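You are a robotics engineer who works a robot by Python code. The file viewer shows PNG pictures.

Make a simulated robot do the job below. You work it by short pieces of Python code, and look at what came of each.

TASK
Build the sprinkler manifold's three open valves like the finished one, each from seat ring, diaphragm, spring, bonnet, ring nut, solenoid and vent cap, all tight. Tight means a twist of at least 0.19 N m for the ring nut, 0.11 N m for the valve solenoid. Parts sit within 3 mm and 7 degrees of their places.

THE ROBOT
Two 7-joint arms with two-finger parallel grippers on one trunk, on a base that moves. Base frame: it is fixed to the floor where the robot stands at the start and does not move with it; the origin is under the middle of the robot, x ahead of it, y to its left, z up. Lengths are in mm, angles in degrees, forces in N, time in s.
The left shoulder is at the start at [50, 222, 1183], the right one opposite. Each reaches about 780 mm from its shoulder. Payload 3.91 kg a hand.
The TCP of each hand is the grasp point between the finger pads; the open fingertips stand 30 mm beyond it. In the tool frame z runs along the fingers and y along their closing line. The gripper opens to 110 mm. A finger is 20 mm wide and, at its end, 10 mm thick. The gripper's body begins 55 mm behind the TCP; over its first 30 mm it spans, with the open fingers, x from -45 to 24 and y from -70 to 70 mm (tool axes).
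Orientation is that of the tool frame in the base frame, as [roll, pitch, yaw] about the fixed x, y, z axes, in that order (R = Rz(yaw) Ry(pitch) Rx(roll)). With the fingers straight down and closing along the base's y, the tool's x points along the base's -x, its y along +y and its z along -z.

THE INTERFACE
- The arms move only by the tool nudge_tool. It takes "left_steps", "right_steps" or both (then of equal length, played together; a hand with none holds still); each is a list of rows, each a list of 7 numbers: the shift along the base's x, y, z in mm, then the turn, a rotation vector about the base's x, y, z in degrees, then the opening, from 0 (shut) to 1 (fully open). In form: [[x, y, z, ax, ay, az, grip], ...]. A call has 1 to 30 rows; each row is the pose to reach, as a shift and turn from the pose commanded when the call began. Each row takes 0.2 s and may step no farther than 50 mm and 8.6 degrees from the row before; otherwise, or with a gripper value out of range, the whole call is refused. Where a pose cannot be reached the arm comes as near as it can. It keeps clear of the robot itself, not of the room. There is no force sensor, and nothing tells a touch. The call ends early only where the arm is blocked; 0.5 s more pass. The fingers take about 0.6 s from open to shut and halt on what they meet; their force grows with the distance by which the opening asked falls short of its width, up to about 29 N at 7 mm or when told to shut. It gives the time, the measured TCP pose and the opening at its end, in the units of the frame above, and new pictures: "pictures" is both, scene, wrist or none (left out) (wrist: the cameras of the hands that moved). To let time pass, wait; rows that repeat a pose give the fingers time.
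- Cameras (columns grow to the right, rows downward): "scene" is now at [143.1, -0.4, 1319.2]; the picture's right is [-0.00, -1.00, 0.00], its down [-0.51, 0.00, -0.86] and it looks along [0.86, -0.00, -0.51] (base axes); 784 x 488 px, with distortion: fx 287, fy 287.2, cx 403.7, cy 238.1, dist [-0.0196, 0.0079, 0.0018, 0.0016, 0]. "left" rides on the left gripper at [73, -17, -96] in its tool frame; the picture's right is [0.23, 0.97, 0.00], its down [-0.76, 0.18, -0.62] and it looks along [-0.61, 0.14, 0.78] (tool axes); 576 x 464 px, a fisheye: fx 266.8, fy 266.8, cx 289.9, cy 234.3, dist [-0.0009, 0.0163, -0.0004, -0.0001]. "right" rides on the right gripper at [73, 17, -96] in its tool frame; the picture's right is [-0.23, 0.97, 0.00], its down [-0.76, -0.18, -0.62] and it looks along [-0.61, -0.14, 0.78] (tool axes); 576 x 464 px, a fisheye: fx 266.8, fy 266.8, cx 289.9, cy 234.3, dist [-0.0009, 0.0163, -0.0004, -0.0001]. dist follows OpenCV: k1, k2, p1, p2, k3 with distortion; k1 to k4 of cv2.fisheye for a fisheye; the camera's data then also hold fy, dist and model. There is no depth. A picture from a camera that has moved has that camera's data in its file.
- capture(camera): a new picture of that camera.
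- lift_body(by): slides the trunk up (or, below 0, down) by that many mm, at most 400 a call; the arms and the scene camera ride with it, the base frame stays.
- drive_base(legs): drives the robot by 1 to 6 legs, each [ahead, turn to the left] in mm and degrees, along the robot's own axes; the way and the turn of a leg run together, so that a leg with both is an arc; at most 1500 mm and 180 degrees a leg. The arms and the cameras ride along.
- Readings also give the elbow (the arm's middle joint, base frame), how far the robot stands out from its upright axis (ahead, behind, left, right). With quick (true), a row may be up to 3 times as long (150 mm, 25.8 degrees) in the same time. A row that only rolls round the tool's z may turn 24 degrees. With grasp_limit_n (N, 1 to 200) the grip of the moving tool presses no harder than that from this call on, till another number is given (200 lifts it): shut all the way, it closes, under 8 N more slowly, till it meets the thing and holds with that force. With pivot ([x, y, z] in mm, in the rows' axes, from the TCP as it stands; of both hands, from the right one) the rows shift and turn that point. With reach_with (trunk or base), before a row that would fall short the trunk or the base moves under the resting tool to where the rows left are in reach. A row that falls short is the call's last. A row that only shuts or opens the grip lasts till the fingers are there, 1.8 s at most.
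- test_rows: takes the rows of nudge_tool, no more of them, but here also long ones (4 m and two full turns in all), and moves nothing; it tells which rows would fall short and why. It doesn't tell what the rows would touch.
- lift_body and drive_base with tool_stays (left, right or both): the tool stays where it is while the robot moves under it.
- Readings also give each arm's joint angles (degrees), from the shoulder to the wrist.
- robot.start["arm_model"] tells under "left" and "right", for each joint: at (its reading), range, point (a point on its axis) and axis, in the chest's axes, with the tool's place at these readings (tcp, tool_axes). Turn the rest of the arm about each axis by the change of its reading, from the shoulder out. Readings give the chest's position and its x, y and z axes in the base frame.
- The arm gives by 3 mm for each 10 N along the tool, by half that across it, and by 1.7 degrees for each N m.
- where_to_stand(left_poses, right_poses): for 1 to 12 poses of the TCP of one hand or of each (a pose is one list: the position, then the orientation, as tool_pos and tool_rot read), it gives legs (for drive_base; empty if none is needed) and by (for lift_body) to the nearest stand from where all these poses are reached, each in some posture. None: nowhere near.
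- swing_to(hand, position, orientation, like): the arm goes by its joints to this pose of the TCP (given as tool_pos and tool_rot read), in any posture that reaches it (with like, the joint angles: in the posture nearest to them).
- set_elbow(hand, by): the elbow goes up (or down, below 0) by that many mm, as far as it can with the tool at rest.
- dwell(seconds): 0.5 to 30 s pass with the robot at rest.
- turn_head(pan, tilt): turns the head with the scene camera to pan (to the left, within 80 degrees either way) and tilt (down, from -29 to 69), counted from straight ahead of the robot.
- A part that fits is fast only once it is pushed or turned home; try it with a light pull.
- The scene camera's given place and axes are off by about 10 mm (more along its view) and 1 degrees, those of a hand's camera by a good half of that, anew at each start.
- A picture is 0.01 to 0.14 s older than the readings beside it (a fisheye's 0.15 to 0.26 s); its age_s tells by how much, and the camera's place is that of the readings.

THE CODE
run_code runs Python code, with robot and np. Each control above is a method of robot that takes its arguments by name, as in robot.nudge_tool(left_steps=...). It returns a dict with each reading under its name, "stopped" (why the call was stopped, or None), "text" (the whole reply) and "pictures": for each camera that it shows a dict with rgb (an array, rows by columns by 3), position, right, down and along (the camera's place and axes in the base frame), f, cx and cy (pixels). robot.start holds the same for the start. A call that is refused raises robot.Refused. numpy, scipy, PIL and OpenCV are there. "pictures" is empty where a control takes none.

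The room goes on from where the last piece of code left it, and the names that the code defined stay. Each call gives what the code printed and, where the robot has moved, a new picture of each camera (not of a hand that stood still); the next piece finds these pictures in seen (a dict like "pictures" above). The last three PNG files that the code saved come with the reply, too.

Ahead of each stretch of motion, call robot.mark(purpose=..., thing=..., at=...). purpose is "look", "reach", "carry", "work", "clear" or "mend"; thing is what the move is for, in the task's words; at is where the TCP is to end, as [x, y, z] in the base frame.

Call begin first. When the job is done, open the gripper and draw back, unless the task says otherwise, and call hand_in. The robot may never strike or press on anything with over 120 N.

Request:
begin()

```text
The code runs in /workdir/runs/start0.
clock: 0.0
left_tool_pos: [246.3, 131.3, 1241.3]
left_tool_rot: [180.0, 0.1, -179.9]
left_finger_gap: 110.0
left_joint angles: [140.3, 42.4, -88.6, 119.6, -39.6, 100.5, -97.2]
left_elbow: [201.2, 406.0, 1363.8]
right_tool_pos: [318.9, -124.9, 1189.8]
right_tool_rot: [179.9, 0.0, 179.8]
right_finger_gap: 110.0
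right_joint angles: [112.4, 38.5, -74.0, 115.5, -59.9, 107.9, -95.6]
right_elbow: [274.9, -392.8, 1280.3]
trunk travel left (down, up): [-425.0, 57.0]
robot x, y, heading: [-0.3, 0.8, 0.1]
stands out: [363.0, 293.0, 467.0, 458.0]
chest position: [-1.7, -0.3, 1181.8]
chest axes: [[1.0, 0.0, 0.0], [0.0, 1.0, 0.0], [0.0, 0.0, 1.0]]
head pan, tilt: [-0.2, 30.8]
at 0 s; pictures: scene, right, left
```

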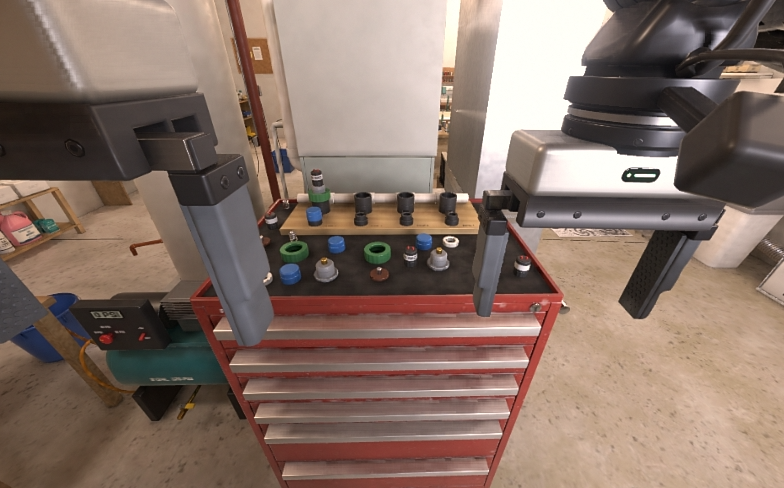

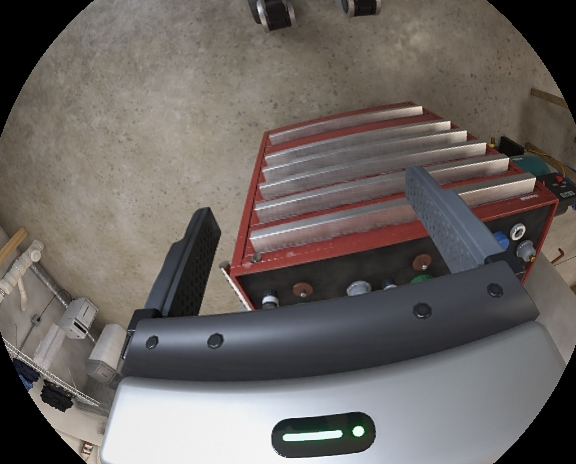

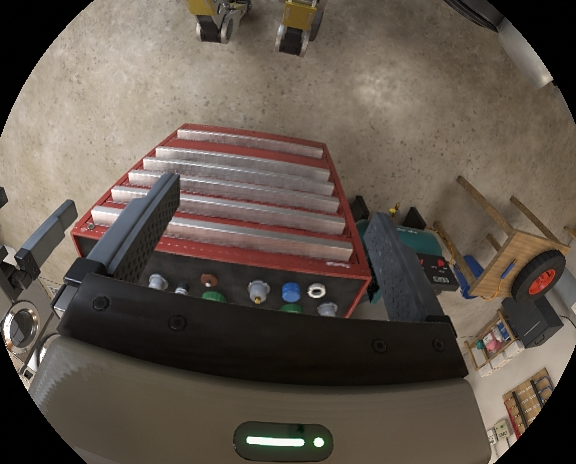

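```python
import numpy as np, cv2, json
from PIL import Image
s=robot.start
for k,v in s.items():
    if k not in('pictures','text'): print(k,v)
for k,p in s['pictures'].items():
    print(k,{a:(b if a!='rgb' else b.shape) for a,b in p.items()})
def crop(p,box,scale,name):
    im=Image.fromarray(p['rgb'] if isinstance(p,dict) else p).crop(box)
    im=im.resize((int(im.width*scale),int(im.height*scale)),Image.LANCZOS); im.save(name)
crop(s['pictures']['scene'],(240,150,560,320),5,'a.png')
```

```text
stopped None
clock 0.0
left_tool_pos [246.3, 131.3, 1241.3]
left_tool_rot [180.0, 0.1, -179.9]
left_finger_gap 110.0
left_joint angles [140.3, 42.4, -88.6, 119.6, -39.6, 100.5, -97.2]
left_elbow [201.2, 406.0, 1363.8]
right_tool_pos [318.9, -124.9, 1189.8]
right_tool_rot [179.9, 0.0, 179.8]
right_finger_gap 110.0
right_joint angles [112.4, 38.5, -74.0, 115.5, -59.9, 107.9, -95.6]
right_elbow [274.9, -392.8, 1280.3]
trunk travel left (down, up) [-425.0, 57.0]
robot x, y, heading [-0.3, 0.8, 0.1]
stands out [363.0, 293.0, 467.0, 458.0]
chest position [-1.7, -0.3, 1181.8]
chest axes [[1.0, 0.0, 0.0], [0.0, 1.0, 0.0], [0.0, 0.0, 1.0]]
head pan, tilt [-0.2, 30.8]
arm_model {'left': {'at': [140.28, 42.39, -88.57, 119.64, -39.61, 100.46, -97.16], 'range': [[-66.0, 170.0], [-23.0, 147.0], [-147.0, 147.0], [2.0, 144.0], [-164.0, 164.0], [-115.0, 115.0], [-172.0, 172.0]], 'point': [[50.0, 157.8, 0.0], [50.0, 222.2, 0.0], [92.1, 282.4, 50.7], [198.7, 408.1, 179.7], [222.4, 322.7, 211.8], [246.8, 131.7, 247.7], [246.8, 131.6, 192.7]], 'axis': [[0.0, -1.0, 0.0], [-0.7691, 0.0, 0.6391], [-0.472, -0.6742, -0.568], [0.7796, -0.0184, -0.626], [-0.1243, 0.9751, -0.1835], [0.9919, 0.1266, 0.0009], [-0.0012, 0.0018, 1.0]], 'slides': [False, False, False, False, False, False, False], 'tcp': [247.0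, 131.4, 57.7], 'tool_axes': [[-1.0, -0.002, -0.0012], [-0.002, 1.0, -0.0018], [0.0012, -0.0018, -1.0]]}, 'right': {'at': [112.38, 38.53, -74.0, 115.49, -59.93, 107.87, -95.59], 'range': [[-66.0, 170.0], [-23.0, 147.0], [-147.0, 147.0], [2.0, 144.0], [-164.0, 164.0], [-115.0, 115.0], [-172.0, 172.0]], 'point': [[50.0, -157.8, 0.0], [50.0, -222.2, 0.0], [114.6, -277.9, 26.6], [274.2, -392.6, 98.3], [299.8, -310.1, 136.2], [318.1, -124.7, 196.5], [318.2, -124.6, 141.5]], 'axis': [[0.0, -1.0, 0.0], [0.3808, 0.0, -0.9247], [0.7233, -0.6229, 0.2979], [-0.5248, -0.2156, 0.8234], [0.0937, 0.9469, 0.3077], [-0.9951, 0.0985, 0.0], [0.0001, 0.0009, -1.0]], 'slides': [False, False, False, False, False, False, False], 'tcp': [318.2, -124.5, 6.5], 'tool_axes': [[-1.0, 0.001, -0.0001], [0.001, 1.0, 0.0009], [0.0001, 0.0009, -1.0]]}}
scene {'position': array([ 1.4310e+02, -4.0000e-01,  1.3192e+03]), 'right': array([-0.0033, -1.    ,  0.    ]), 'down': array([-0.5118,  0.0017, -0.8591]), 'along': array([ 0.8591, -0.0028, -0.5118]), 'f': 287.0, 'cx': 403.7, 'cy': 238.1, 'fy': 287.2, 'dist': array([-0.0196,  0.0079,  0.0018,  0.0016,  0.    ]), 'model': 'radial', 'age_s': 0.046, 'rgb': (488, 784, 3)}
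right {'position': array([ 245. , -106.8, 1284.7]), 'right': array([0.2275, 0.9738, 0.0017]), 'down': array([ 0.762 , -0.1791,  0.6223]), 'along': array([ 0.6063, -0.1403, -0.7827]), 'f': 266.8, 'cx': 289.9, 'cy': 234.3, 'fy': 266.8, 'dist': array([-0.0009,  0.0163, -0.0004, -0.0001]), 'model': 'fisheye', 'age_s': 0.219, 'rgb': (464, 576, 3)}
left {'position': array([ 174.2,  113.2, 1336.3]), 'right': array([-0.2287,  0.9735, -0.0018]), 'down': array([0.7606, 0.1798, 0.6238]), 'along': array([ 0.6076,  0.1412, -0.7816]), 'f': 266.8, 'cx': 289.9, 'cy': 234.3, 'fy': 266.8, 'dist': array([-0.0009,  0.0163, -0.0004, -0.0001]), 'model': 'fisheye', 'age_s': 0.191, 'rgb': (464, 576, 3)}
at 0 s; pictures: a.png
```

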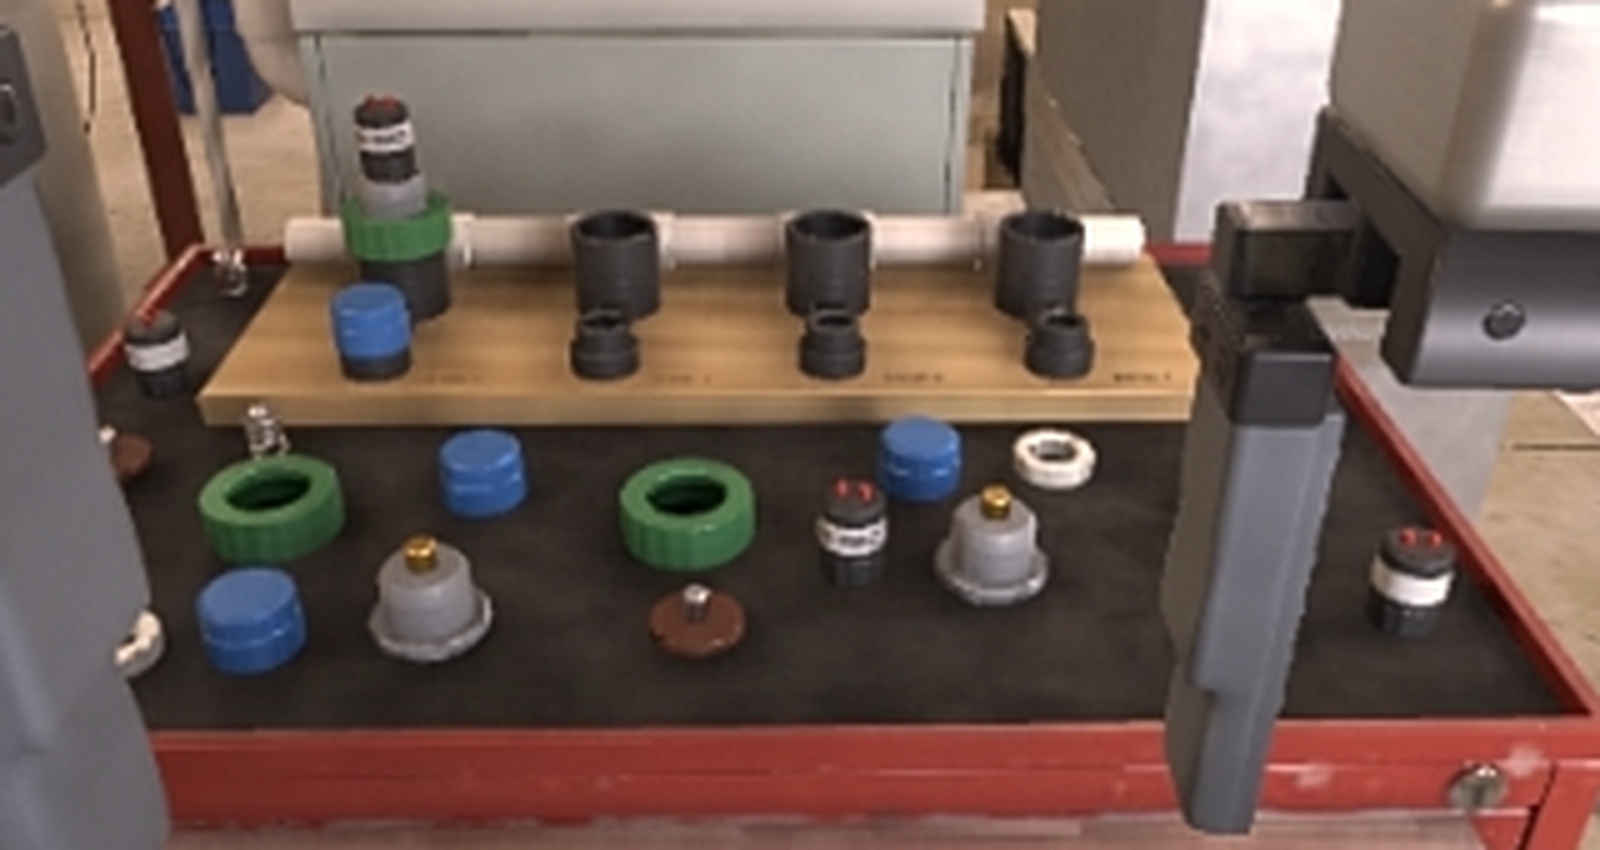

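```python
from scipy.spatial.transform import Rotation as Rot
from scipy.optimize import least_squares
np.set_printoptions(precision=1,suppress=True,linewidth=150)
def KK(p): return np.array([[p['f'],0,p['cx']],[0,p.get('fy',p['f']),p['cy']],[0,0,1.]])
def RR(p): return np.array([p['right'],p['down'],p['along']],float).T
def ray(p,uv):
    uv=np.array(uv,float).reshape(-1,1,2)
    if p['model']=='fisheye': n=cv2.fisheye.undistortPoints(uv,KK(p),np.array(p['dist'],float)).reshape(-1,2)
    else: n=cv2.undistortPoints(uv,KK(p),np.array(p['dist'],float)).reshape(-1,2)
    d=np.c_[n,np.ones(len(n))]@RR(p).T
    d/=np.linalg.norm(d,axis=1)[:,None]
    return d[0] if len(d)==1 else d
def proj(p,X):
    X=np.array(X,float); one=X.ndim==1
    c=(X.reshape(-1,3)-np.array(p['position']))@RR(p)
    if p['model']=='fisheye':
        r=np.hypot(c[:,0],c[:,1]);th=np.arctan2(r,c[:,2]);k=p['dist']
        td=th*(1+k[0]*th**2+k[1]*th**4+k[2]*th**6+k[3]*th**8)
        uv=np.c_[p['f']*td*c[:,0]/np.maximum(r,1e-9)+p['cx'],p['fy']*td*c[:,1]/np.maximum(r,1e-9)+p['cy']]
    else:
        uv=cv2.projectPoints(c.reshape(-1,1,3),np.zeros(3),np.zeros(3),KK(p),np.array(p['dist'],float))[0].reshape(-1,2)
    return uv[0] if one else uv
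def onz(p,uv,z):
    d=ray(p,uv);o=np.array(p['position'])
    return o+d*((z-o[2])/d[...,2])[...,None] if d.ndim>1 else o+d*(z-o[2])/d[2]
def tri(obs):
    A=np.zeros((3,3));b=np.zeros(3)
    for p,uv in obs:
        d=ray(p,uv);M=np.eye(3)-np.outer(d,d);A+=M;b+=M@np.array(p['position'])
    X=np.linalg.solve(A,b)
    return X,[np.round(proj(p,X)-uv,1) for p,uv in obs]
P0=s['pictures']
crop(P0['left'],(60,220,400,340),4.5,'a.png')
crop(P0['right'],(220,170,576,330),4.5,'b.png')
print(tri([(P0['scene'],(379.3,269.5)),(P0['left'],(208,281)),(P0['right'],(424,266))]))
print(tri([(P0['scene'],(324.3,260)),(P0['left'],(258,300))]))
print(tri([(P0['scene'],(535.5,307.6)),(P0['left'],(91,227)),(P0['right'],(257,258))]))
```

```text
(array([582.1,  44.5, 997.7]), [array([-0.2, -4. ]), array([ 0.7, -2.6]), array([-0.7, -1.2])])
(array([ 597.4,  149. , 1008.4]), [array([ 0.7, -3.7]), array([ 1.1, -3.4])])
(array([ 525. , -230.9,  965. ]), [array([-2.9, -8.4]), array([ 1. , -5.4]), array([-2. , -1.5])])
at 0 s; pictures: a.png, b.png
```

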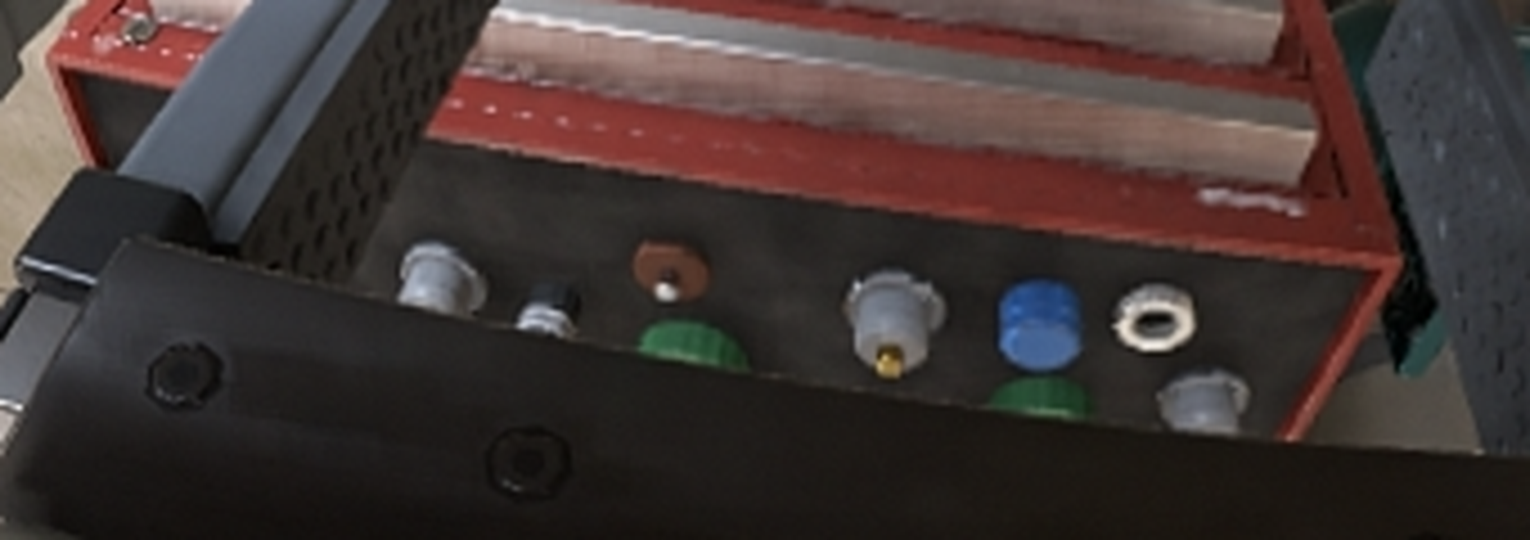

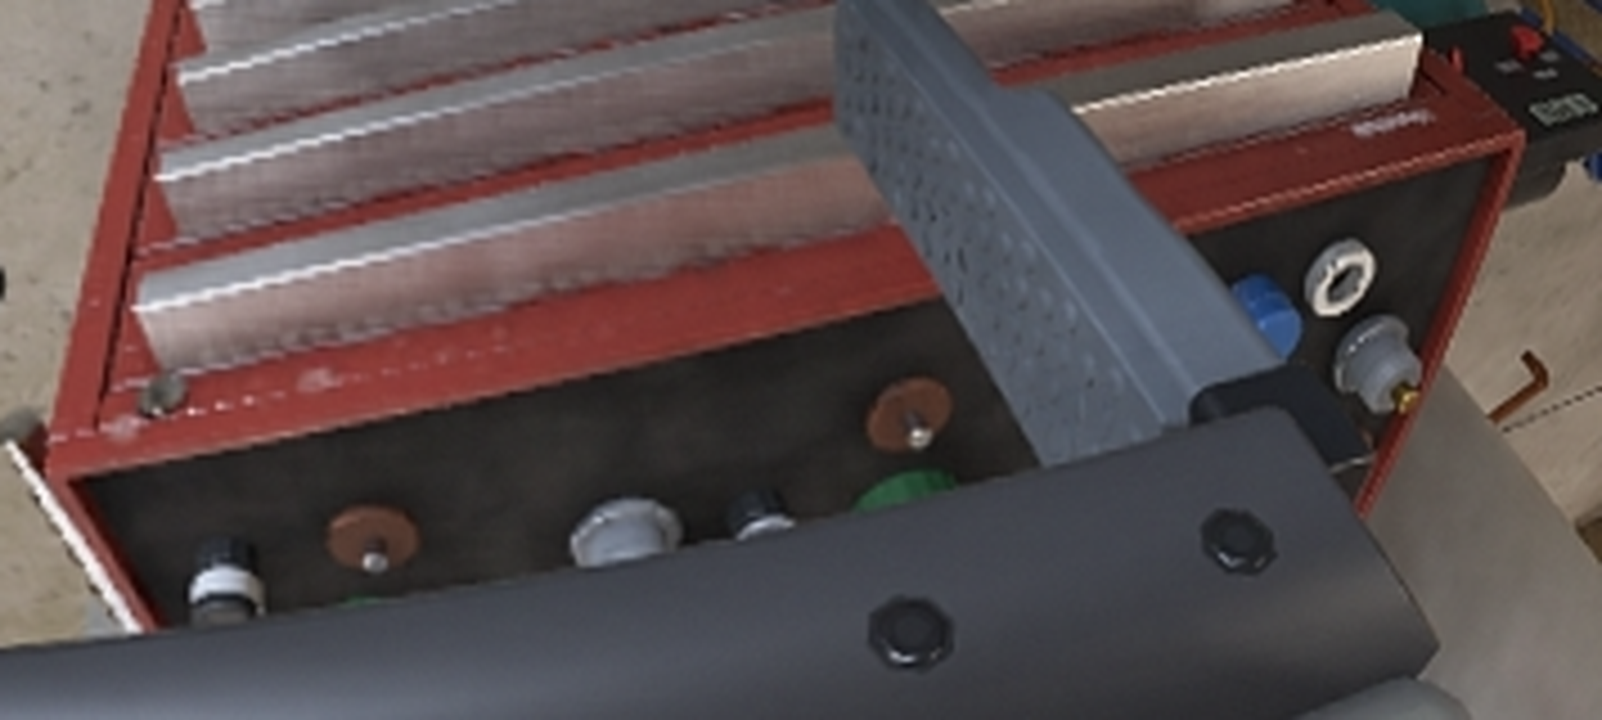

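```python
S=P0['scene']
for n,uv,z in [('FLcorner',(191,298),985),('FRcorner',(561,294),985),('BL',(278,199),985),('body0',(321,212),998),('body1',(363.5,212),998),('body3',(448,212),998),('vent1',(361,223),998),('vent3',(452,223),998),('sol',(521,274),980),('spring',(286,207),980)]:
    print(n,onz(S,uv,z))
for n,p,uv in [('wheelL',P0['left'],(212,41)),('wheelL2',P0['left'],(292,55)),('wheelR',P0['right'],(278,30)),('wheelR2',P0['right'],(362,15)),('cabbot',P0['left'],(183,125)),('cabbot',P0['left'],(325,145))]:
    print(n,onz(p,uv,0),onz(p,uv,60))
print(tri([(P0['left'],(353,249)),(P0['right'],(535,178))]))
print(tri([(P0['left'],(370,278)),(P0['right'],(558,200))]))
print(tri([(P0['left'],(71,234)),(P0['right'],(230,275))]))
crop(P0['left'],(130,0,400,180),4,'a.png')
print(robot.where_to_stand(left_poses=[[760,150,1020,180,0,180],[760,-80,1020,180,0,180],[580,300,1000,180,0,180]],right_poses=[[760,-80,1020,180,0,180],[760,90,1020,180,0,180],[580,-250,1000,180,0,180]])['text'])
```

```text
FLcorner [507.4 360.7 985. ]
FRcorner [ 516. -272.  985.]
BL [933.  371.1 985. ]
body0 [815.2 211.7 998. ]
body1 [814.4 101.3 998. ]
body3 [ 813.5 -116.9  998. ]
vent1 [753.5 100.2 998. ]
vent3 [ 752.7 -118.2  998. ]
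sol [ 578.1 -225.9  980. ]
spring [886.7 331.9 980. ]
wheelL [ 172.1 -263.6    0. ] [ 172.2 -246.7   60. ]
wheelL2 [177.  121.3   0. ] [176.9 120.9  60. ]
wheelR [ 119.9 -128.6    0. ] [ 125.7 -127.6   60. ]
wheelR2 [114.  251.3   0. ] [120.1 234.6  60. ]
cabbot [ 625.1 -362.3    0. ] [ 604.8 -340.9   60. ]
cabbot [588.5 396.7   0. ] [569.9 384.   60. ]
(array([485.7, 316. , 942.6]), [array([ 0. , -0.9]), array([0.3, 0.9])])
(array([516.2, 358.9, 985.2]), [array([ 0.1, -1.4]), array([0.4, 1.4])])
(array([ 538. , -274.4,  994.2]), [array([ 0.1, -2.7]), array([1. , 3.3])])
legs: None
by: None
at 0 s; pictures: scene, a.png
```

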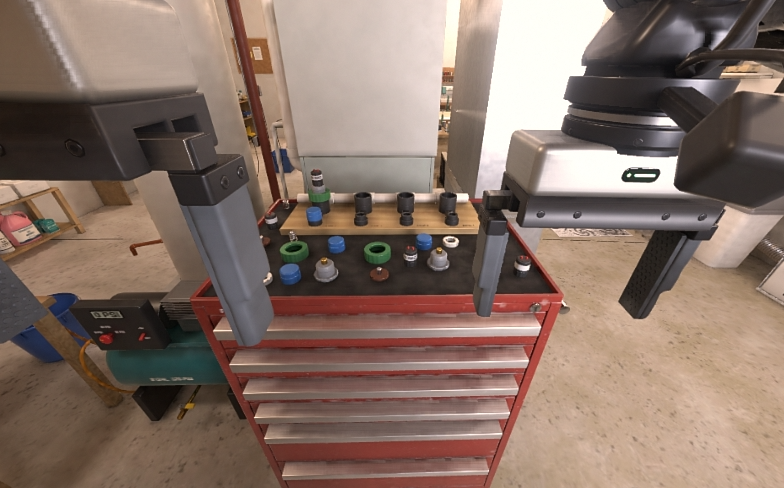

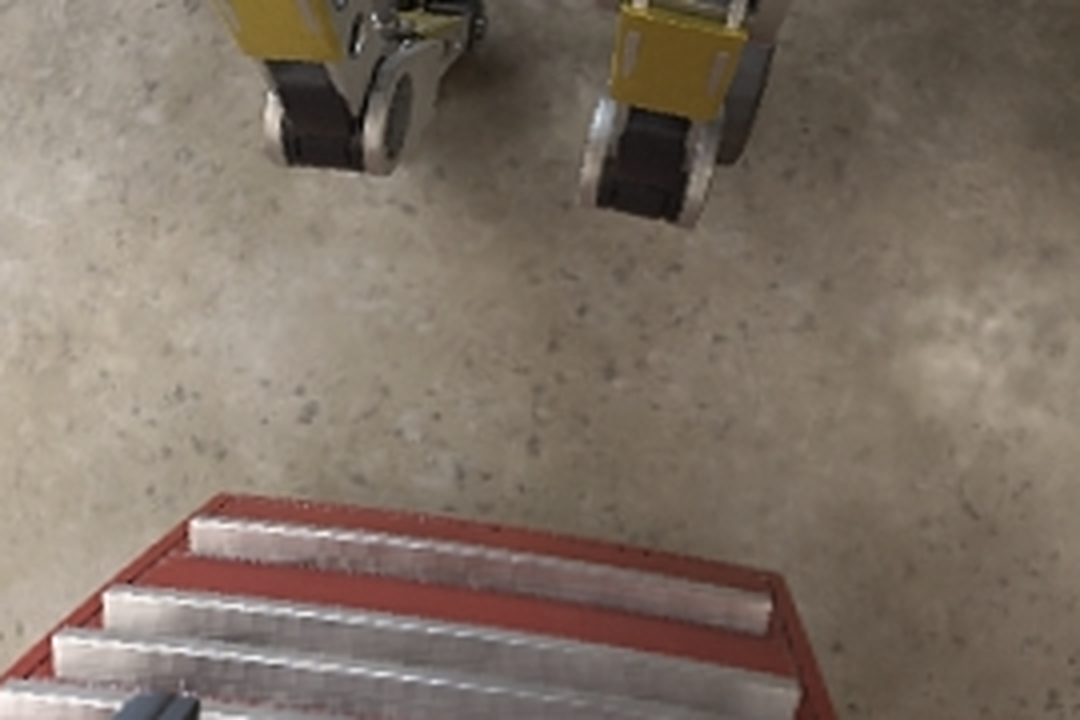

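```python
print(tri([(P0['left'],(212,41)),(P0['right'],(278,30))]))
print(tri([(P0['left'],(292,55)),(P0['right'],(362,15))]))
def q(**k):
    r=robot.where_to_stand(**k); print(k,r['legs'],r['by'])
q(left_poses=[[812,100,1040,180,0,180]])
q(left_poses=[[812,-10,1040,180,0,180]])
q(left_poses=[[812,-118,1040,180,0,180]])
q(right_poses=[[812,-118,1040,180,0,180]])
q(right_poses=[[812,100,1040,180,0,180]])
q(left_poses=[[887,332,1010,180,0,180]])
q(left_poses=[[812,100,1040,180,0,180],[812,-10,1040,180,0,180]],right_poses=[[812,-118,1040,180,0,180],[812,-10,1040,180,0,180]])
q(left_poses=[[812,100,1040,180,0,180],[812,-10,1040,180,0,180],[580,300,1010,180,0,180]],right_poses=[[812,-118,1040,180,0,180],[812,-10,1040,180,0,180],[580,-230,1010,180,0,180]])
q(left_poses=[[700,100,1040,180,0,180]])
q(left_poses=[[750,100,1040,180,0,180]])
```

```text
(array([ 171.4, -119.4,  513.6]), [array([-0.1, -0.5]), array([0.3, 0.5])])
(array([170.1, 116.1, 493.2]), [array([-0.3, -2. ]), array([1.2, 1.9])])
{'left_poses': [[812, 100, 1040, 180, 0, 180]]} [[150.0, 0.0], [0.0, -60.0]] 0.0
{'left_poses': [[812, -10, 1040, 180, 0, 180]]} [[150.0, 0.0], [0.0, -60.0]] 0.0
{'left_poses': [[812, -118, 1040, 180, 0, 180]]} [[0.0, -26.6], [167.7, 0.0], [0.0, -33.4]] 0.0
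{'right_poses': [[812, -118, 1040, 180, 0, 180]]} [[150.0, 0.0], [0.0, 60.0]] 0.0
{'right_poses': [[812, 100, 1040, 180, 0, 180]]} [[0.0, 26.6], [167.7, 0.0], [0.0, 33.4]] 0.0
{'left_poses': [[887, 332, 1010, 180, 0, 180]]} [[0.0, 66.8], [571.2, 0.0], [0.0, -156.8]] 0.0
{'left_poses': [[812, 100, 1040, 180, 0, 180], [812, -10, 1040, 180, 0, 180]], 'right_poses': [[812, -118, 1040, 180, 0, 180], [812, -10, 1040, 180, 0, 180]]} None None
{'left_poses': [[812, 100, 1040, 180, 0, 180], [812, -10, 1040, 180, 0, 180], [580, 300, 1010, 180, 0, 180]], 'right_poses': [[812, -118, 1040, 180, 0, 180], [812, -10, 1040, 180, 0, 180], [580, -230, 1010, 180, 0, 180]]} None None
{'left_poses': [[700, 100, 1040, 180, 0, 180]]} [[150.0, 0.0], [0.0, -15.0]] 0.0
{'left_poses': [[750, 100, 1040, 180, 0, 180]]} [[150.0, 0.0], [0.0, -30.0]] 0.0
at 0 s; pictures: scene
```

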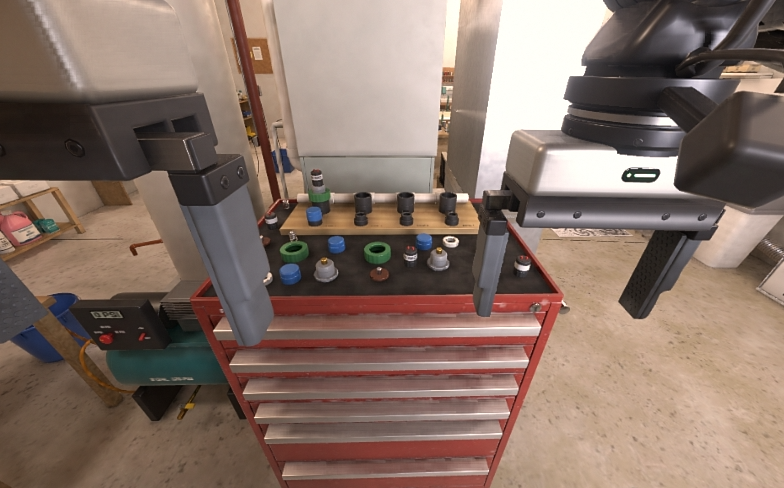

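```python
AM=s['arm_model']
def fk(h,q,full=False):
    m=AM[h];R=np.eye(3);t=np.zeros(3);pts=[]
    for i in range(7):
        a=np.array(m['axis'][i]);a=a/np.linalg.norm(a);p=np.array(m['point'][i])
        pts.append(R@p+t)
        Ri=Rot.from_rotvec(a*np.radians(q[i]-m['at'][i])).as_matrix()
        t=R@(p-Ri@p)+t;R=R@Ri
    pos=R@np.array(m['tcp'])+t;Rt=R@np.array(m['tool_axes']).T
    return (pos,Rt,np.array(pts)) if full else (pos,Rt)
for h in('left','right'):
    for e in (2,10,20,30,40,60,90,120,144):
        qq=list(AM[h]['at']);qq[3]=e
        pos,Rt,pts=fk(h,qq,True)
        w=pos-Rt[:,2]*190
        print(h,e,round(np.linalg.norm(w-pts[1]),1),end=' | ')
    print()
for D in(230,250,270,290):
    print(D,[round(np.linalg.norm(np.array(t)-[50+D,222,1223])) for t in([812,100,1200],[812,100,1340],[812,-8,1200],[812,-8,1340],[812,-118,1200],[887,332,1200])])
```

```text
left 2 586.1 | left 10 586.8 | left 20 583.6 | left 30 575.9 | left 40 563.9 | left 60 527.1 | left 90 442.4 | left 120 327.5 | left 144 219.2 | 
right 2 586.2 | right 10 586.9 | right 20 583.7 | right 30 576.0 | right 40 564.0 | right 60 527.2 | right 90 442.4 | right 120 327.6 | right 144 219.2 | 
230 [546, 558, 580, 591, 632, 617]
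250 [527, 539, 562, 573, 615, 598]
270 [507, 520, 544, 556, 598, 578]
290 [488, 501, 526, 538, 582, 558]
at 0 s; pictures: none, as the robot has not moved
```

```python
LOG=[]   # all pictures with the readings at that time
ST=dict(s)
def keep(r,tag=''):
    global ST
    if 'left_tool_pos' in r: ST=r
    for k,p in r.get('pictures',{}).items():
        p=dict(p);p['cam']=k;p['tag']=tag;p['i']=len(LOG)
        if k!='scene': p['tcp']=np.array(ST[k+'_tool_pos']);p['rot']=np.array(ST[k+'_tool_rot']);p['gap']=ST[k+'_finger_gap']
        LOG.append(p)
    return r
def cap(c,tag=''):
    r=robot.capture(camera=c);keep(r,tag);return LOG[-1]
keep(s,'start')
robot.mark(purpose='reach',thing='sprinkler manifold',at=[521,131,1281])
r=keep(robot.lift_body(by=40));print(r['text'])
a=cap('left','up');b=cap('right','up');c=cap('scene','up')
print(robot.capture(camera='left').keys())
crop(a,(130,0,400,180),3,'a.png');crop(b,(200,0,470,180),3,'b.png')
```

```text
clock: 1.1
left_tool_pos: [246.8, 131.4, 1280.7]
left_tool_rot: [180.0, 0.0, -179.9]
left_finger_gap: 110.0
left_joint angles: [140.3, 42.4, -88.7, 119.7, -39.6, 100.4, -97.2]
left_elbow: [196.4, 410.2, 1401.8]
right_tool_pos: [318.0, -123.8, 1228.8]
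right_tool_rot: [179.9, 0.0, 179.8]
right_finger_gap: 110.0
right_joint angles: [112.4, 38.6, -74.1, 115.5, -59.9, 107.8, -95.6]
right_elbow: [275.6, -393.9, 1320.8]
trunk travel left (down, up): [-465.0, 17.0]
robot x, y, heading: [-0.3, 0.8, 0.1]
stands out: [363.0, 293.0, 467.0, 458.0]
chest position: [-0.4, 0.8, 1221.6]
chest axes: [[1.0, 0.0, -0.0002], [0.0, 1.0, 0.0], [0.0002, 0.0, 1.0]]
head pan, tilt: [-0.2, 30.8]
dict_keys(['stopped', 'text', 'taken', 'pictures'])
at 1 s; pictures: scene, right, left, a.png, b.png
```

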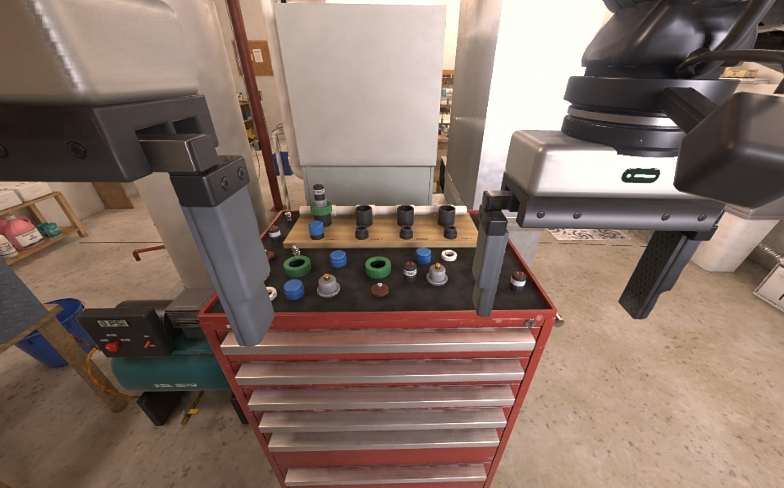

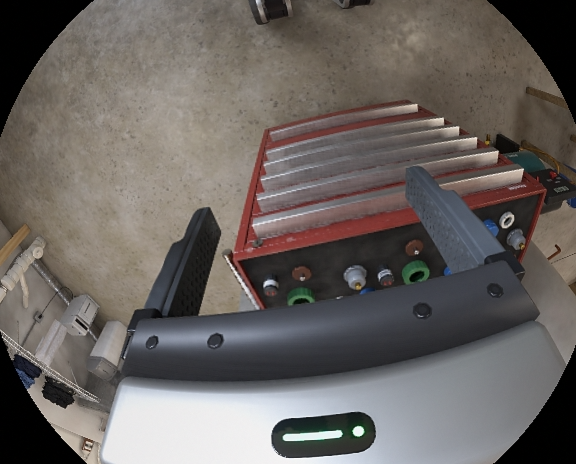

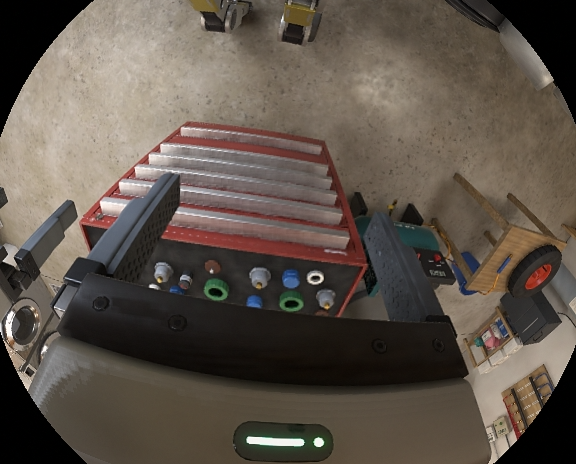

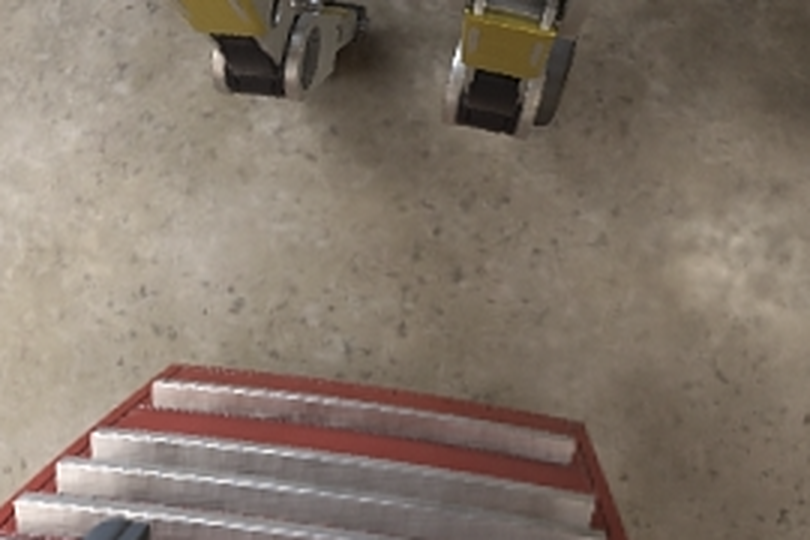

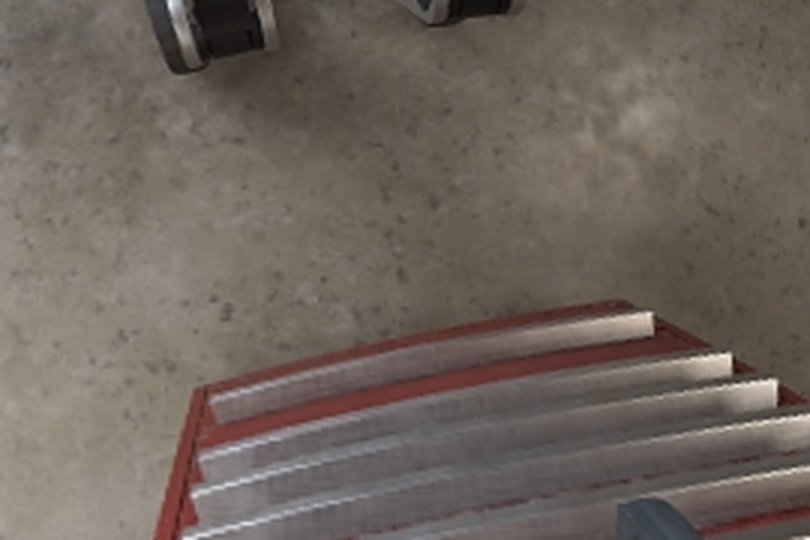

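```python
r=keep(robot.drive_base(legs=[[275,0]]),'drive');print(r['text'])
r=keep(robot.turn_head(pan=0,tilt=50),'head');print(r['text'])
a=cap('left','in');b=cap('right','in');c=cap('scene','in')
```

```text
clock: 9.1
left_tool_pos: [441.7, 130.8, 1280.7]
left_tool_rot: [180.0, 0.0, -179.9]
left_finger_gap: 110.0
left_joint angles: [140.3, 42.4, -88.6, 119.6, -39.6, 100.4, -97.2]
left_elbow: [391.0, 410.5, 1403.2]
right_tool_pos: [512.4, -125.0, 1230.0]
right_tool_rot: [179.9, 0.0, 179.8]
right_finger_gap: 110.0
right_joint angles: [112.5, 38.5, -74.1, 115.4, -59.9, 107.9, -95.6]
right_elbow: [468.7, -393.0, 1324.2]
trunk travel left (down, up): [-465.0, 18.0]
robot x, y, heading: [194.2, 0.2, 0.1]
stands out: [363.0, 293.0, 467.0, 458.0]
chest position: [193.1, 0.2, 1223.2]
chest axes: [[1.0, 0.0001, -0.0003], [-0.0001, 1.0, 0.0], [0.0003, 0.0, 1.0]]
head pan, tilt: [-0.2, 30.8]
stopped in leg 1: the robot was blocked; the commanded pose is now the measured one
clock: 10.4
left_tool_pos: [441.4, 130.7, 1280.8]
left_tool_rot: [180.0, 0.1, -179.9]
left_finger_gap: 110.0
left_joint angles: [140.3, 42.4, -88.6, 119.6, -39.6, 100.4, -97.2]
left_elbow: [391.0, 410.5, 1403.2]
right_tool_pos: [512.1, -125.0, 1230.1]
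right_tool_rot: [179.9, 0.0, 179.8]
right_finger_gap: 110.0
right_joint angles: [112.5, 38.5, -74.1, 115.5, -59.9, 107.8, -95.6]
right_elbow: [468.7, -393.0, 1324.2]
trunk travel left (down, up): [-465.0, 18.0]
robot x, y, heading: [194.5, 0.2, 0.1]
stands out: [363.0, 293.0, 467.0, 458.0]
chest position: [193.2, 0.2, 1223.2]
chest axes: [[1.0, 0.0001, -0.0001], [-0.0001, 1.0, 0.0], [0.0001, 0.0, 1.0]]
head pan, tilt: [0.0, 50.0]
at 10 s; pictures: scene, right, left
```

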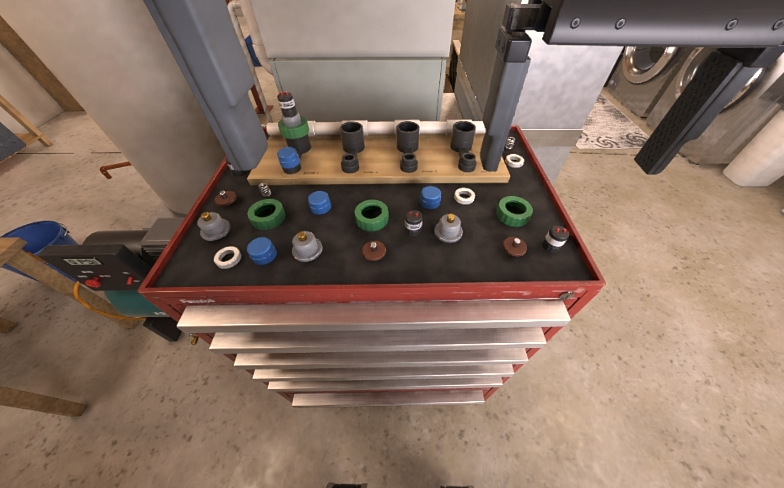

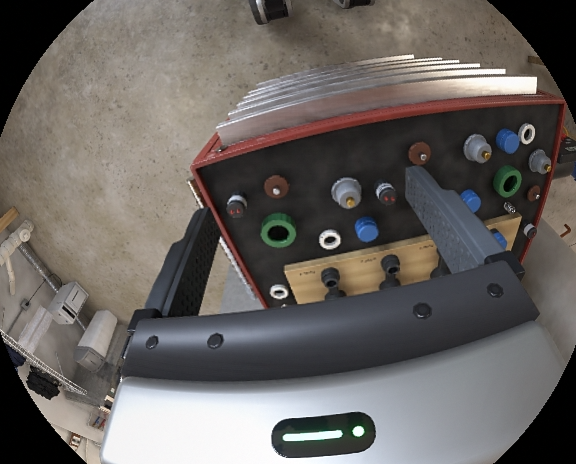

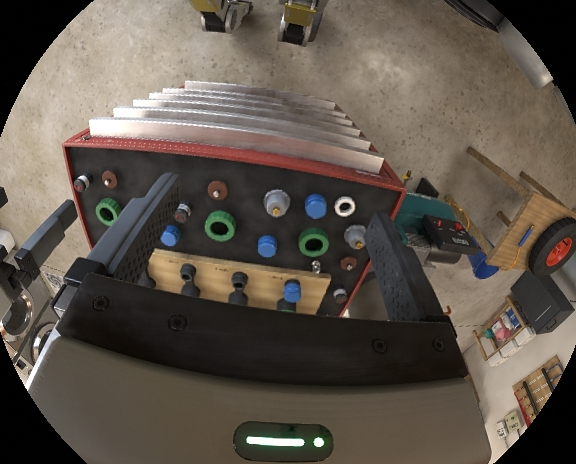

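```python
crop(c,(170,70,600,300),3.7,'a.png')
print(tri([(a,(384,158)),(b,(536,78))]))
print(tri([(a,(405,189)),(b,(565,102))]))
print(tri([(a,(64,144)),(b,(193,165))]))
print(tri([(a,(216,195)),(b,(423,157)),(c,(373.5,244))]))
print(tri([(a,(277,213)),(b,(488,157)),(c,(302,236))]))
q(left_poses=[[812,100,1040,180,0,180]])
q(left_poses=[[812,-10,1040,180,0,180]])
q(left_poses=[[812,-118,1040,180,0,180]])
q(left_poses=[[812,-118,1040,180,0,180],[812,100,1040,180,0,180]])
q(left_poses=[[812,-118,1040,180,0,180],[887,332,1010,180,0,180]])
q(left_poses=[[860,-245,1010,180,0,180],[887,332,1010,180,0,180]])
q(left_poses=[[860,-245,1010,180,0,180],[812,100,1040,180,0,180]])
q(left_poses=[[887,332,1010,180,0,180]])
```

```text
(array([498. , 317.8, 938.7]), [array([-0. ,  0.4]), array([-0.2, -0.4])])
(array([530.1, 362.9, 978. ]), [array([-0. ,  0.6]), array([-0.2, -0.6])])
(array([ 544.8, -262.2, 1007.2]), [array([-0.4, -1.4]), array([1.2, 1.6])])
(array([601.3,  44.9, 994.4]), [array([ 2.5, -4.8]), array([-1.7, -0.9]), array([ 0.4, -6.9])])
(array([ 605.6,  150.8, 1009. ]), [array([ 2.5, -4.3]), array([-2. , -1.8]), array([ 0.4, -7.3])])
{'left_poses': [[812, 100, 1040, 180, 0, 180]]} [[0.0, -90.0], [75.0, 0.0], [0.0, 60.0]] 0.0
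{'left_poses': [[812, -10, 1040, 180, 0, 180]]} [[0.0, -90.0], [75.0, 0.0], [0.0, 60.0]] 0.0
{'left_poses': [[812, -118, 1040, 180, 0, 180]]} [[0.0, -90.0], [225.0, 0.0], [0.0, 60.0]] 0.0
{'left_poses': [[812, -118, 1040, 180, 0, 180], [812, 100, 1040, 180, 0, 180]]} [[0.0, -90.0], [150.0, 0.0], [0.0, 60.0]] 0.0
{'left_poses': [[812, -118, 1040, 180, 0, 180], [887, 332, 1010, 180, 0, 180]]} None None
{'left_poses': [[860, -245, 1010, 180, 0, 180], [887, 332, 1010, 180, 0, 180]]} None None
{'left_poses': [[860, -245, 1010, 180, 0, 180], [812, 100, 1040, 180, 0, 180]]} [[0.0, -90.0], [150.0, 0.0], [0.0, 30.0]] 0.0
{'left_poses': [[887, 332, 1010, 180, 0, 180]]} [[0.0, -90.0], [-450.0, 0.0]] 0.0
at 10 s; pictures: scene, a.png
```

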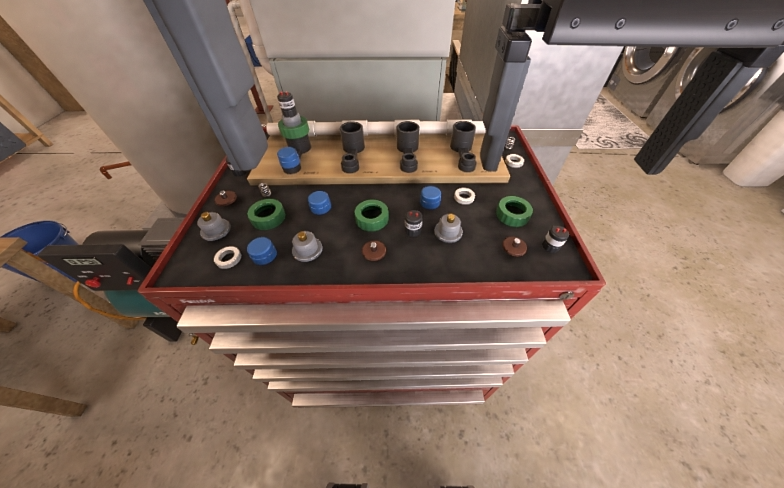

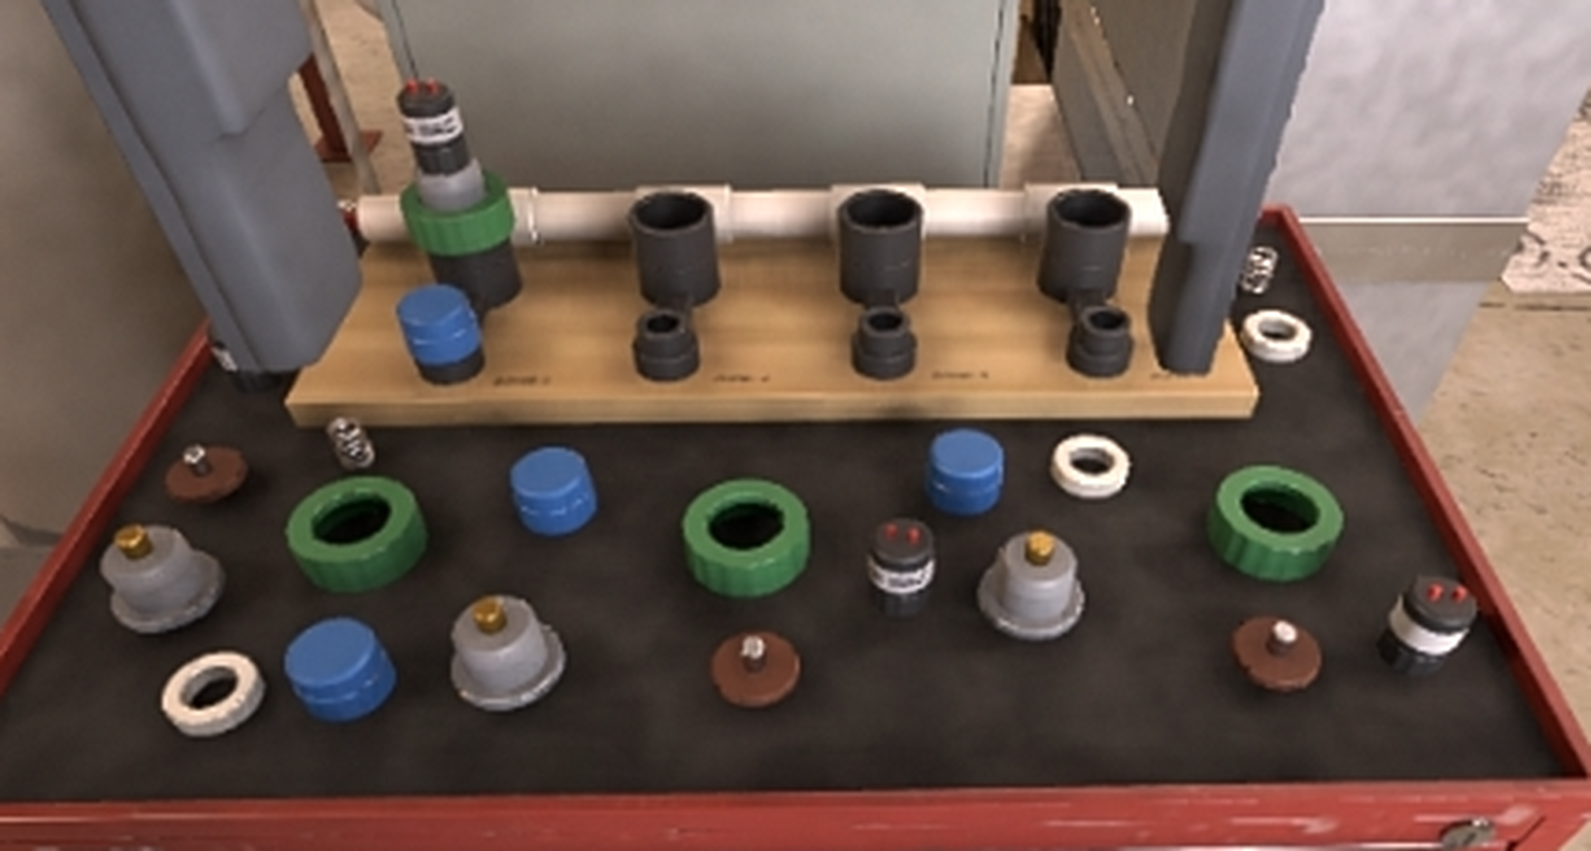

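```python
import time
from scipy.sparse import lil_matrix
print([(p['i'],p['cam'],p['tag']) for p in LOG])
def robotmask(p):
    h,w=p['rgb'].shape[:2];m=np.full((h,w),255,np.uint8)
    if p['cam']=='left':
        cv2.fillPoly(m,[np.array([(0,464),(0,190),(85,190),(85,245),(160,165),(188,170),(186,215),(155,285),(300,303),(372,306),(358,215),(392,205),(460,310),(500,400),(500,464)])],0)
        cv2.rectangle(m,(180,0),(335,62),0,-1);cv2.rectangle(m,(430,0),(576,100),0,-1)
    if p['cam']=='right':
        cv2.fillPoly(m,[np.array([(90,464),(120,310),(185,210),(215,200),(228,225),(208,308),(330,296),(445,268),(402,205),(400,162),(428,160),(530,262),(576,340),(576,464)])],0)
        cv2.rectangle(m,(240,0),(390,38),0,-1)
    if p['cam']!='scene':
        yy,xx=np.mgrid[:h,:w];m[np.hypot(xx-p['cx'],yy-p['cy'])>295]=0
    return m
sift=cv2.SIFT_create(nfeatures=4000,contrastThreshold=0.012)
def feats(p,m=None):
    g=cv2.cvtColor(p['rgb'],cv2.COLOR_RGB2GRAY)
    g=cv2.createCLAHE(2.0,(6,6)).apply(g)
    k,d=sift.detectAndCompute(g,robotmask(p) if m is None else m)
    p['kp']=np.array([x.pt for x in k])-0.25;p['des']=np.sqrt(d/d.sum(1,keepdims=True)).astype(np.float32)
use=[p for p in LOG if p['tag'] in('start','up','in','drive')]
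for p in use:
    m=None
    if p['cam']=='scene':
        m=np.full(p['rgb'].shape[:2],255,np.uint8)
        if p['tag']=='in':
            cv2.fillPoly(m,[np.array([(135,0),(245,0),(275,175),(220,175)])],0);cv2.fillPoly(m,[np.array([(495,0),(784,0),(784,60),(660,180),(625,170),(680,55),(535,50),(510,175),(475,175)])],0);m[478:]=0
        else:
            cv2.fillPoly(m,[np.array([(0,0),(205,0),(255,160),(280,350),(230,350),(160,190),(0,190)])],0);cv2.fillPoly(m,[np.array([(600,0),(784,0),(784,230),(720,235),(650,325),(612,310),(645,235),(515,235),(498,322),(468,322),(478,185),(505,125),(560,110)])],0)
    feats(p,m);print(p['i'],len(p['kp']),end='; ')
def match(p,q,tol=2.5,ratio=0.8):
    mm=cv2.BFMatcher().knnMatch(p['des'],q['des'],k=2)
    g=np.array([(m.queryIdx,m.trainIdx) for m,n in mm if m.distance<ratio*n.distance])
    if len(g)<3: return np.zeros((0,2),int)
    d1=ray(p,p['kp'][g[:,0]]);d2=ray(q,q['kp'][g[:,1]]);b=np.array(q['position'])-p['position'];b/=np.linalg.norm(b)
    n=np.cross(b,d1);n/=np.linalg.norm(n,axis=1)[:,None]
    e=np.degrees(np.abs((n*d2).sum(1)))
    return g[e<tol]
MT={}
for i,p in enumerate(use):
    for q_ in use[i+1:]:
        MT[p['i'],q_['i']]=match(p,q_)
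print({k:len(v) for k,v in MT.items()})
```

```text
[(0, 'scene', 'start'), (1, 'right', 'start'), (2, 'left', 'start'), (3, 'left', 'up'), (4, 'right', 'up'), (5, 'scene', 'up'), (6, 'scene', 'drive'), (7, 'scene', 'head'), (8, 'left', 'in'), (9, 'right', 'in'), (10, 'scene', 'in')]
0 2878; 1 2447; 2 2190; 3 2094; 4 2519; 5 2849; 6 2281; 8 1814; 9 2114; 10 3567; {(0, 1): 40, (0, 2): 41, (0, 3): 40, (0, 4): 46, (0, 5): 962, (0, 6): 238, (0, 8): 12, (0, 9): 24, (0, 10): 349, (1, 2): 244, (1, 3): 228, (1, 4): 926, (1, 5): 54, (1, 6): 30, (1, 8): 125, (1, 9): 346, (1, 10): 98, (2, 3): 759, (2, 4): 226, (2, 5): 45, (2, 6): 11, (2, 8): 225, (2, 9): 85, (2, 10): 63, (3, 4): 222, (3, 5): 49, (3, 6): 17, (3, 8): 218, (3, 9): 89, (3, 10): 77, (4, 5): 55, (4, 6): 36, (4, 8): 125, (4, 9): 380, (4, 10): 106, (5, 6): 280, (5, 8): 28, (5, 9): 29, (5, 10): 383, (6, 8): 31, (6, 9): 57, (6, 10): 375, (8, 9): 147, (8, 10): 87, (9, 10): 74}
at 10 s; pictures: none, as the robot has not moved
```

```python
CAL={'scene':np.zeros(6),'left':np.zeros(6),'right':np.zeros(6)}
def corr(p,cal=None,ex=None):
    cal=CAL[p['cam']] if cal is None else cal
    R0=RR(p);U,_,Vt=np.linalg.svd(R0);R0=U@Vt
    R=R0@Rot.from_rotvec(np.radians(cal[3:])).as_matrix();o=np.array(p['position'])+R0@cal[:3]
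    if ex is not None:
        o=o+ex[:3];R=Rot.from_rotvec(np.radians(ex[3:])).as_matrix()@R
    q=dict(p);q['position']=o;q['right'],q['down'],q['along']=R.T
    return q
def camray(p,uv): return ray(p,uv)@np.linalg.inv(RR(p)).T
def tri2(o1,d1,o2,d2):
    b=o2-o1;c=(d1*d2).sum(1);den=np.maximum(1-c*c,1e-9)
    t1=((d1@b)-c*(d2@b))/den;t2=(c*(d1@b)-(d2@b))/den
    return (o1+d1*t1[:,None]+o2+d2*t2[:,None])/2,t1,t2
def epi(o1,d1,o2,d2):
    b=o2-o1;b=b/np.linalg.norm(b);n1=np.cross(b,d1);n2=np.cross(b,d2)
    return (n1*d2).sum(1)/np.sqrt((n1*n1).sum(1)+(n2*n2).sum(1))*270
prs=[]
for (i,j),g in MT.items():
    if len(g)<20: continue
    p,q_=LOG[i],LOG[j]
    X,t1,t2=tri2(p['position'],ray(p,p['kp'][g[:,0]]),q_['position'],ray(q_,q_['kp'][g[:,1]]))
    cab=(X[:,0]>430)&(X[:,0]<1000)&(X[:,2]>300)&(X[:,2]<1200)&(abs(X[:,1]-45)<360)
    prs.append((i,j,camray(p,p['kp'][g[:,0]]),camray(q_,q_['kp'][g[:,1]]),cab,(t1>100)))
ids=[p['i'] for p in use];cams=['scene','left','right']
def poses(x):
    out={}
    for n,i in enumerate(ids):
        p=LOG[i];k=cams.index(p['cam']);ex=x[24+6*n:30+6*n].copy()
        if i>=6: ex[:2]+=x[18:20]
        qq=corr(p,x[6*k:6*k+6],ex);out[i]=(qq['position'],RR(qq))
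    return out
def res(x,info=False):
    P=poses(x);r=[]
    for i,j,c1,c2,cab,ok in prs:
        o1,R1=P[i];o2,R2=P[j];d1=c1@R1.T;d2=c2@R2.T
        e=epi(o1,d1,o2,d2)
        if i<6<=j: e=np.where(cab,epi(o1,d1,o2-np.r_[x[21:23],0],d2),e)
        e=e[ok]
        if info: print((i,j),len(e),(cab&ok).sum(),round(np.median(abs(e)),2),end='; ')
        e=e/0.35;r.append(np.sign(e)*np.sqrt(np.log1p(e*e)))
    pri=np.r_[[7,7,12,.7,.7,.7],[4,4,6,.4,.4,.4]*2,[5,5,1,20,20,1],[.6,.6,.6,.05,.05,.05]*len(ids)]
    return np.concatenate(r+[x/pri])
t=time.time();o=least_squares(res,np.zeros(24+6*len(ids)),max_nfev=60);print(time.time()-t)
x=o.x;sd=np.sqrt(np.diag(np.linalg.inv(o.jac.T@o.jac)))
np.set_printoptions(precision=2)
print(x[:24].reshape(4,6));print(sd[:24].reshape(4,6));print(x[24:].reshape(-1,6));_=res(x,True)
```

```text
7.176748514175415
[[-0.19 -6.02  4.8   0.14 -0.16 -0.97]
 [ 8.59 -3.19 -1.13  0.52  0.    0.53]
 [-8.41 -1.34 -2.61  0.04  0.33  0.11]
 [-2.4  -0.27 -0.   -1.02  0.08  0.  ]]
[[2.67 1.78 2.15 0.13 0.15 0.14]
 [2.78 1.93 2.32 0.13 0.15 0.14]
 [2.75 1.96 2.68 0.13 0.15 0.14]
 [1.94 0.66 1.   0.55 0.29 1.  ]]
[[-0.3  -0.08  0.25  0.    0.01 -0.01]
 [ 0.78 -0.67 -0.23 -0.03  0.01 -0.05]
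 [ 0.2   0.49  0.18 -0.01  0.03  0.04]
 [-0.35 -0.31 -0.24 -0.01 -0.03 -0.06]
 [-0.33  0.61 -0.2   0.02 -0.04  0.07]
 [ 0.03 -0.04  0.02  0.    0.01 -0.01]
 [ 0.39  0.11 -0.69 -0.    0.01  0.04]
 [ 0.04 -0.01  0.03  0.02  0.01  0.01]
 [-0.53 -0.11  0.43  0.02  0.04 -0.03]
 [ 0.07  0.01  0.46 -0.01 -0.03 -0.  ]]
(0, 1) 39 12 0.16; (0, 2) 39 10 0.22; (0, 3) 38 15 0.19; (0, 4) 46 10 0.22; (0, 5) 952 178 0.08; (0, 6) 235 17 0.08; (0, 9) 24 5 0.19; (0, 10) 349 39 0.07; (1, 2) 243 15 0.1; (1, 3) 227 6 0.09; (1, 4) 918 73 0.12; (1, 5) 42 12 0.24; (1, 6) 29 8 0.16; (1, 8) 124 2 0.1; (1, 9) 346 4 0.09; (1, 10) 96 13 0.12; (2, 3) 747 78 0.13; (2, 4) 223 11 0.11; (2, 5) 44 14 0.19; (2, 8) 224 5 0.11; (2, 9) 85 1 0.11; (2, 10) 62 12 0.14; (3, 4) 219 7 0.11; (3, 5) 47 16 0.25; (3, 8) 218 11 0.12; (3, 9) 89 0 0.1; (3, 10) 77 23 0.12; (4, 5) 51 13 0.32; (4, 6) 36 18 0.19; (4, 8) 125 8 0.12; (4, 9) 380 11 0.1; (4, 10) 106 17 0.14; (5, 6) 278 46 0.08; (5, 8) 28 21 0.48; (5, 9) 28 8 0.24; (5, 10) 382 65 0.07; (6, 8) 31 23 0.3; (6, 9) 52 35 0.23; (6, 10) 371 163 0.13; (8, 9) 146 11 0.15; (8, 10) 84 28 0.18; (9, 10) 73 25 0.18;
at 10 s; pictures: none, as the robot has not moved
```

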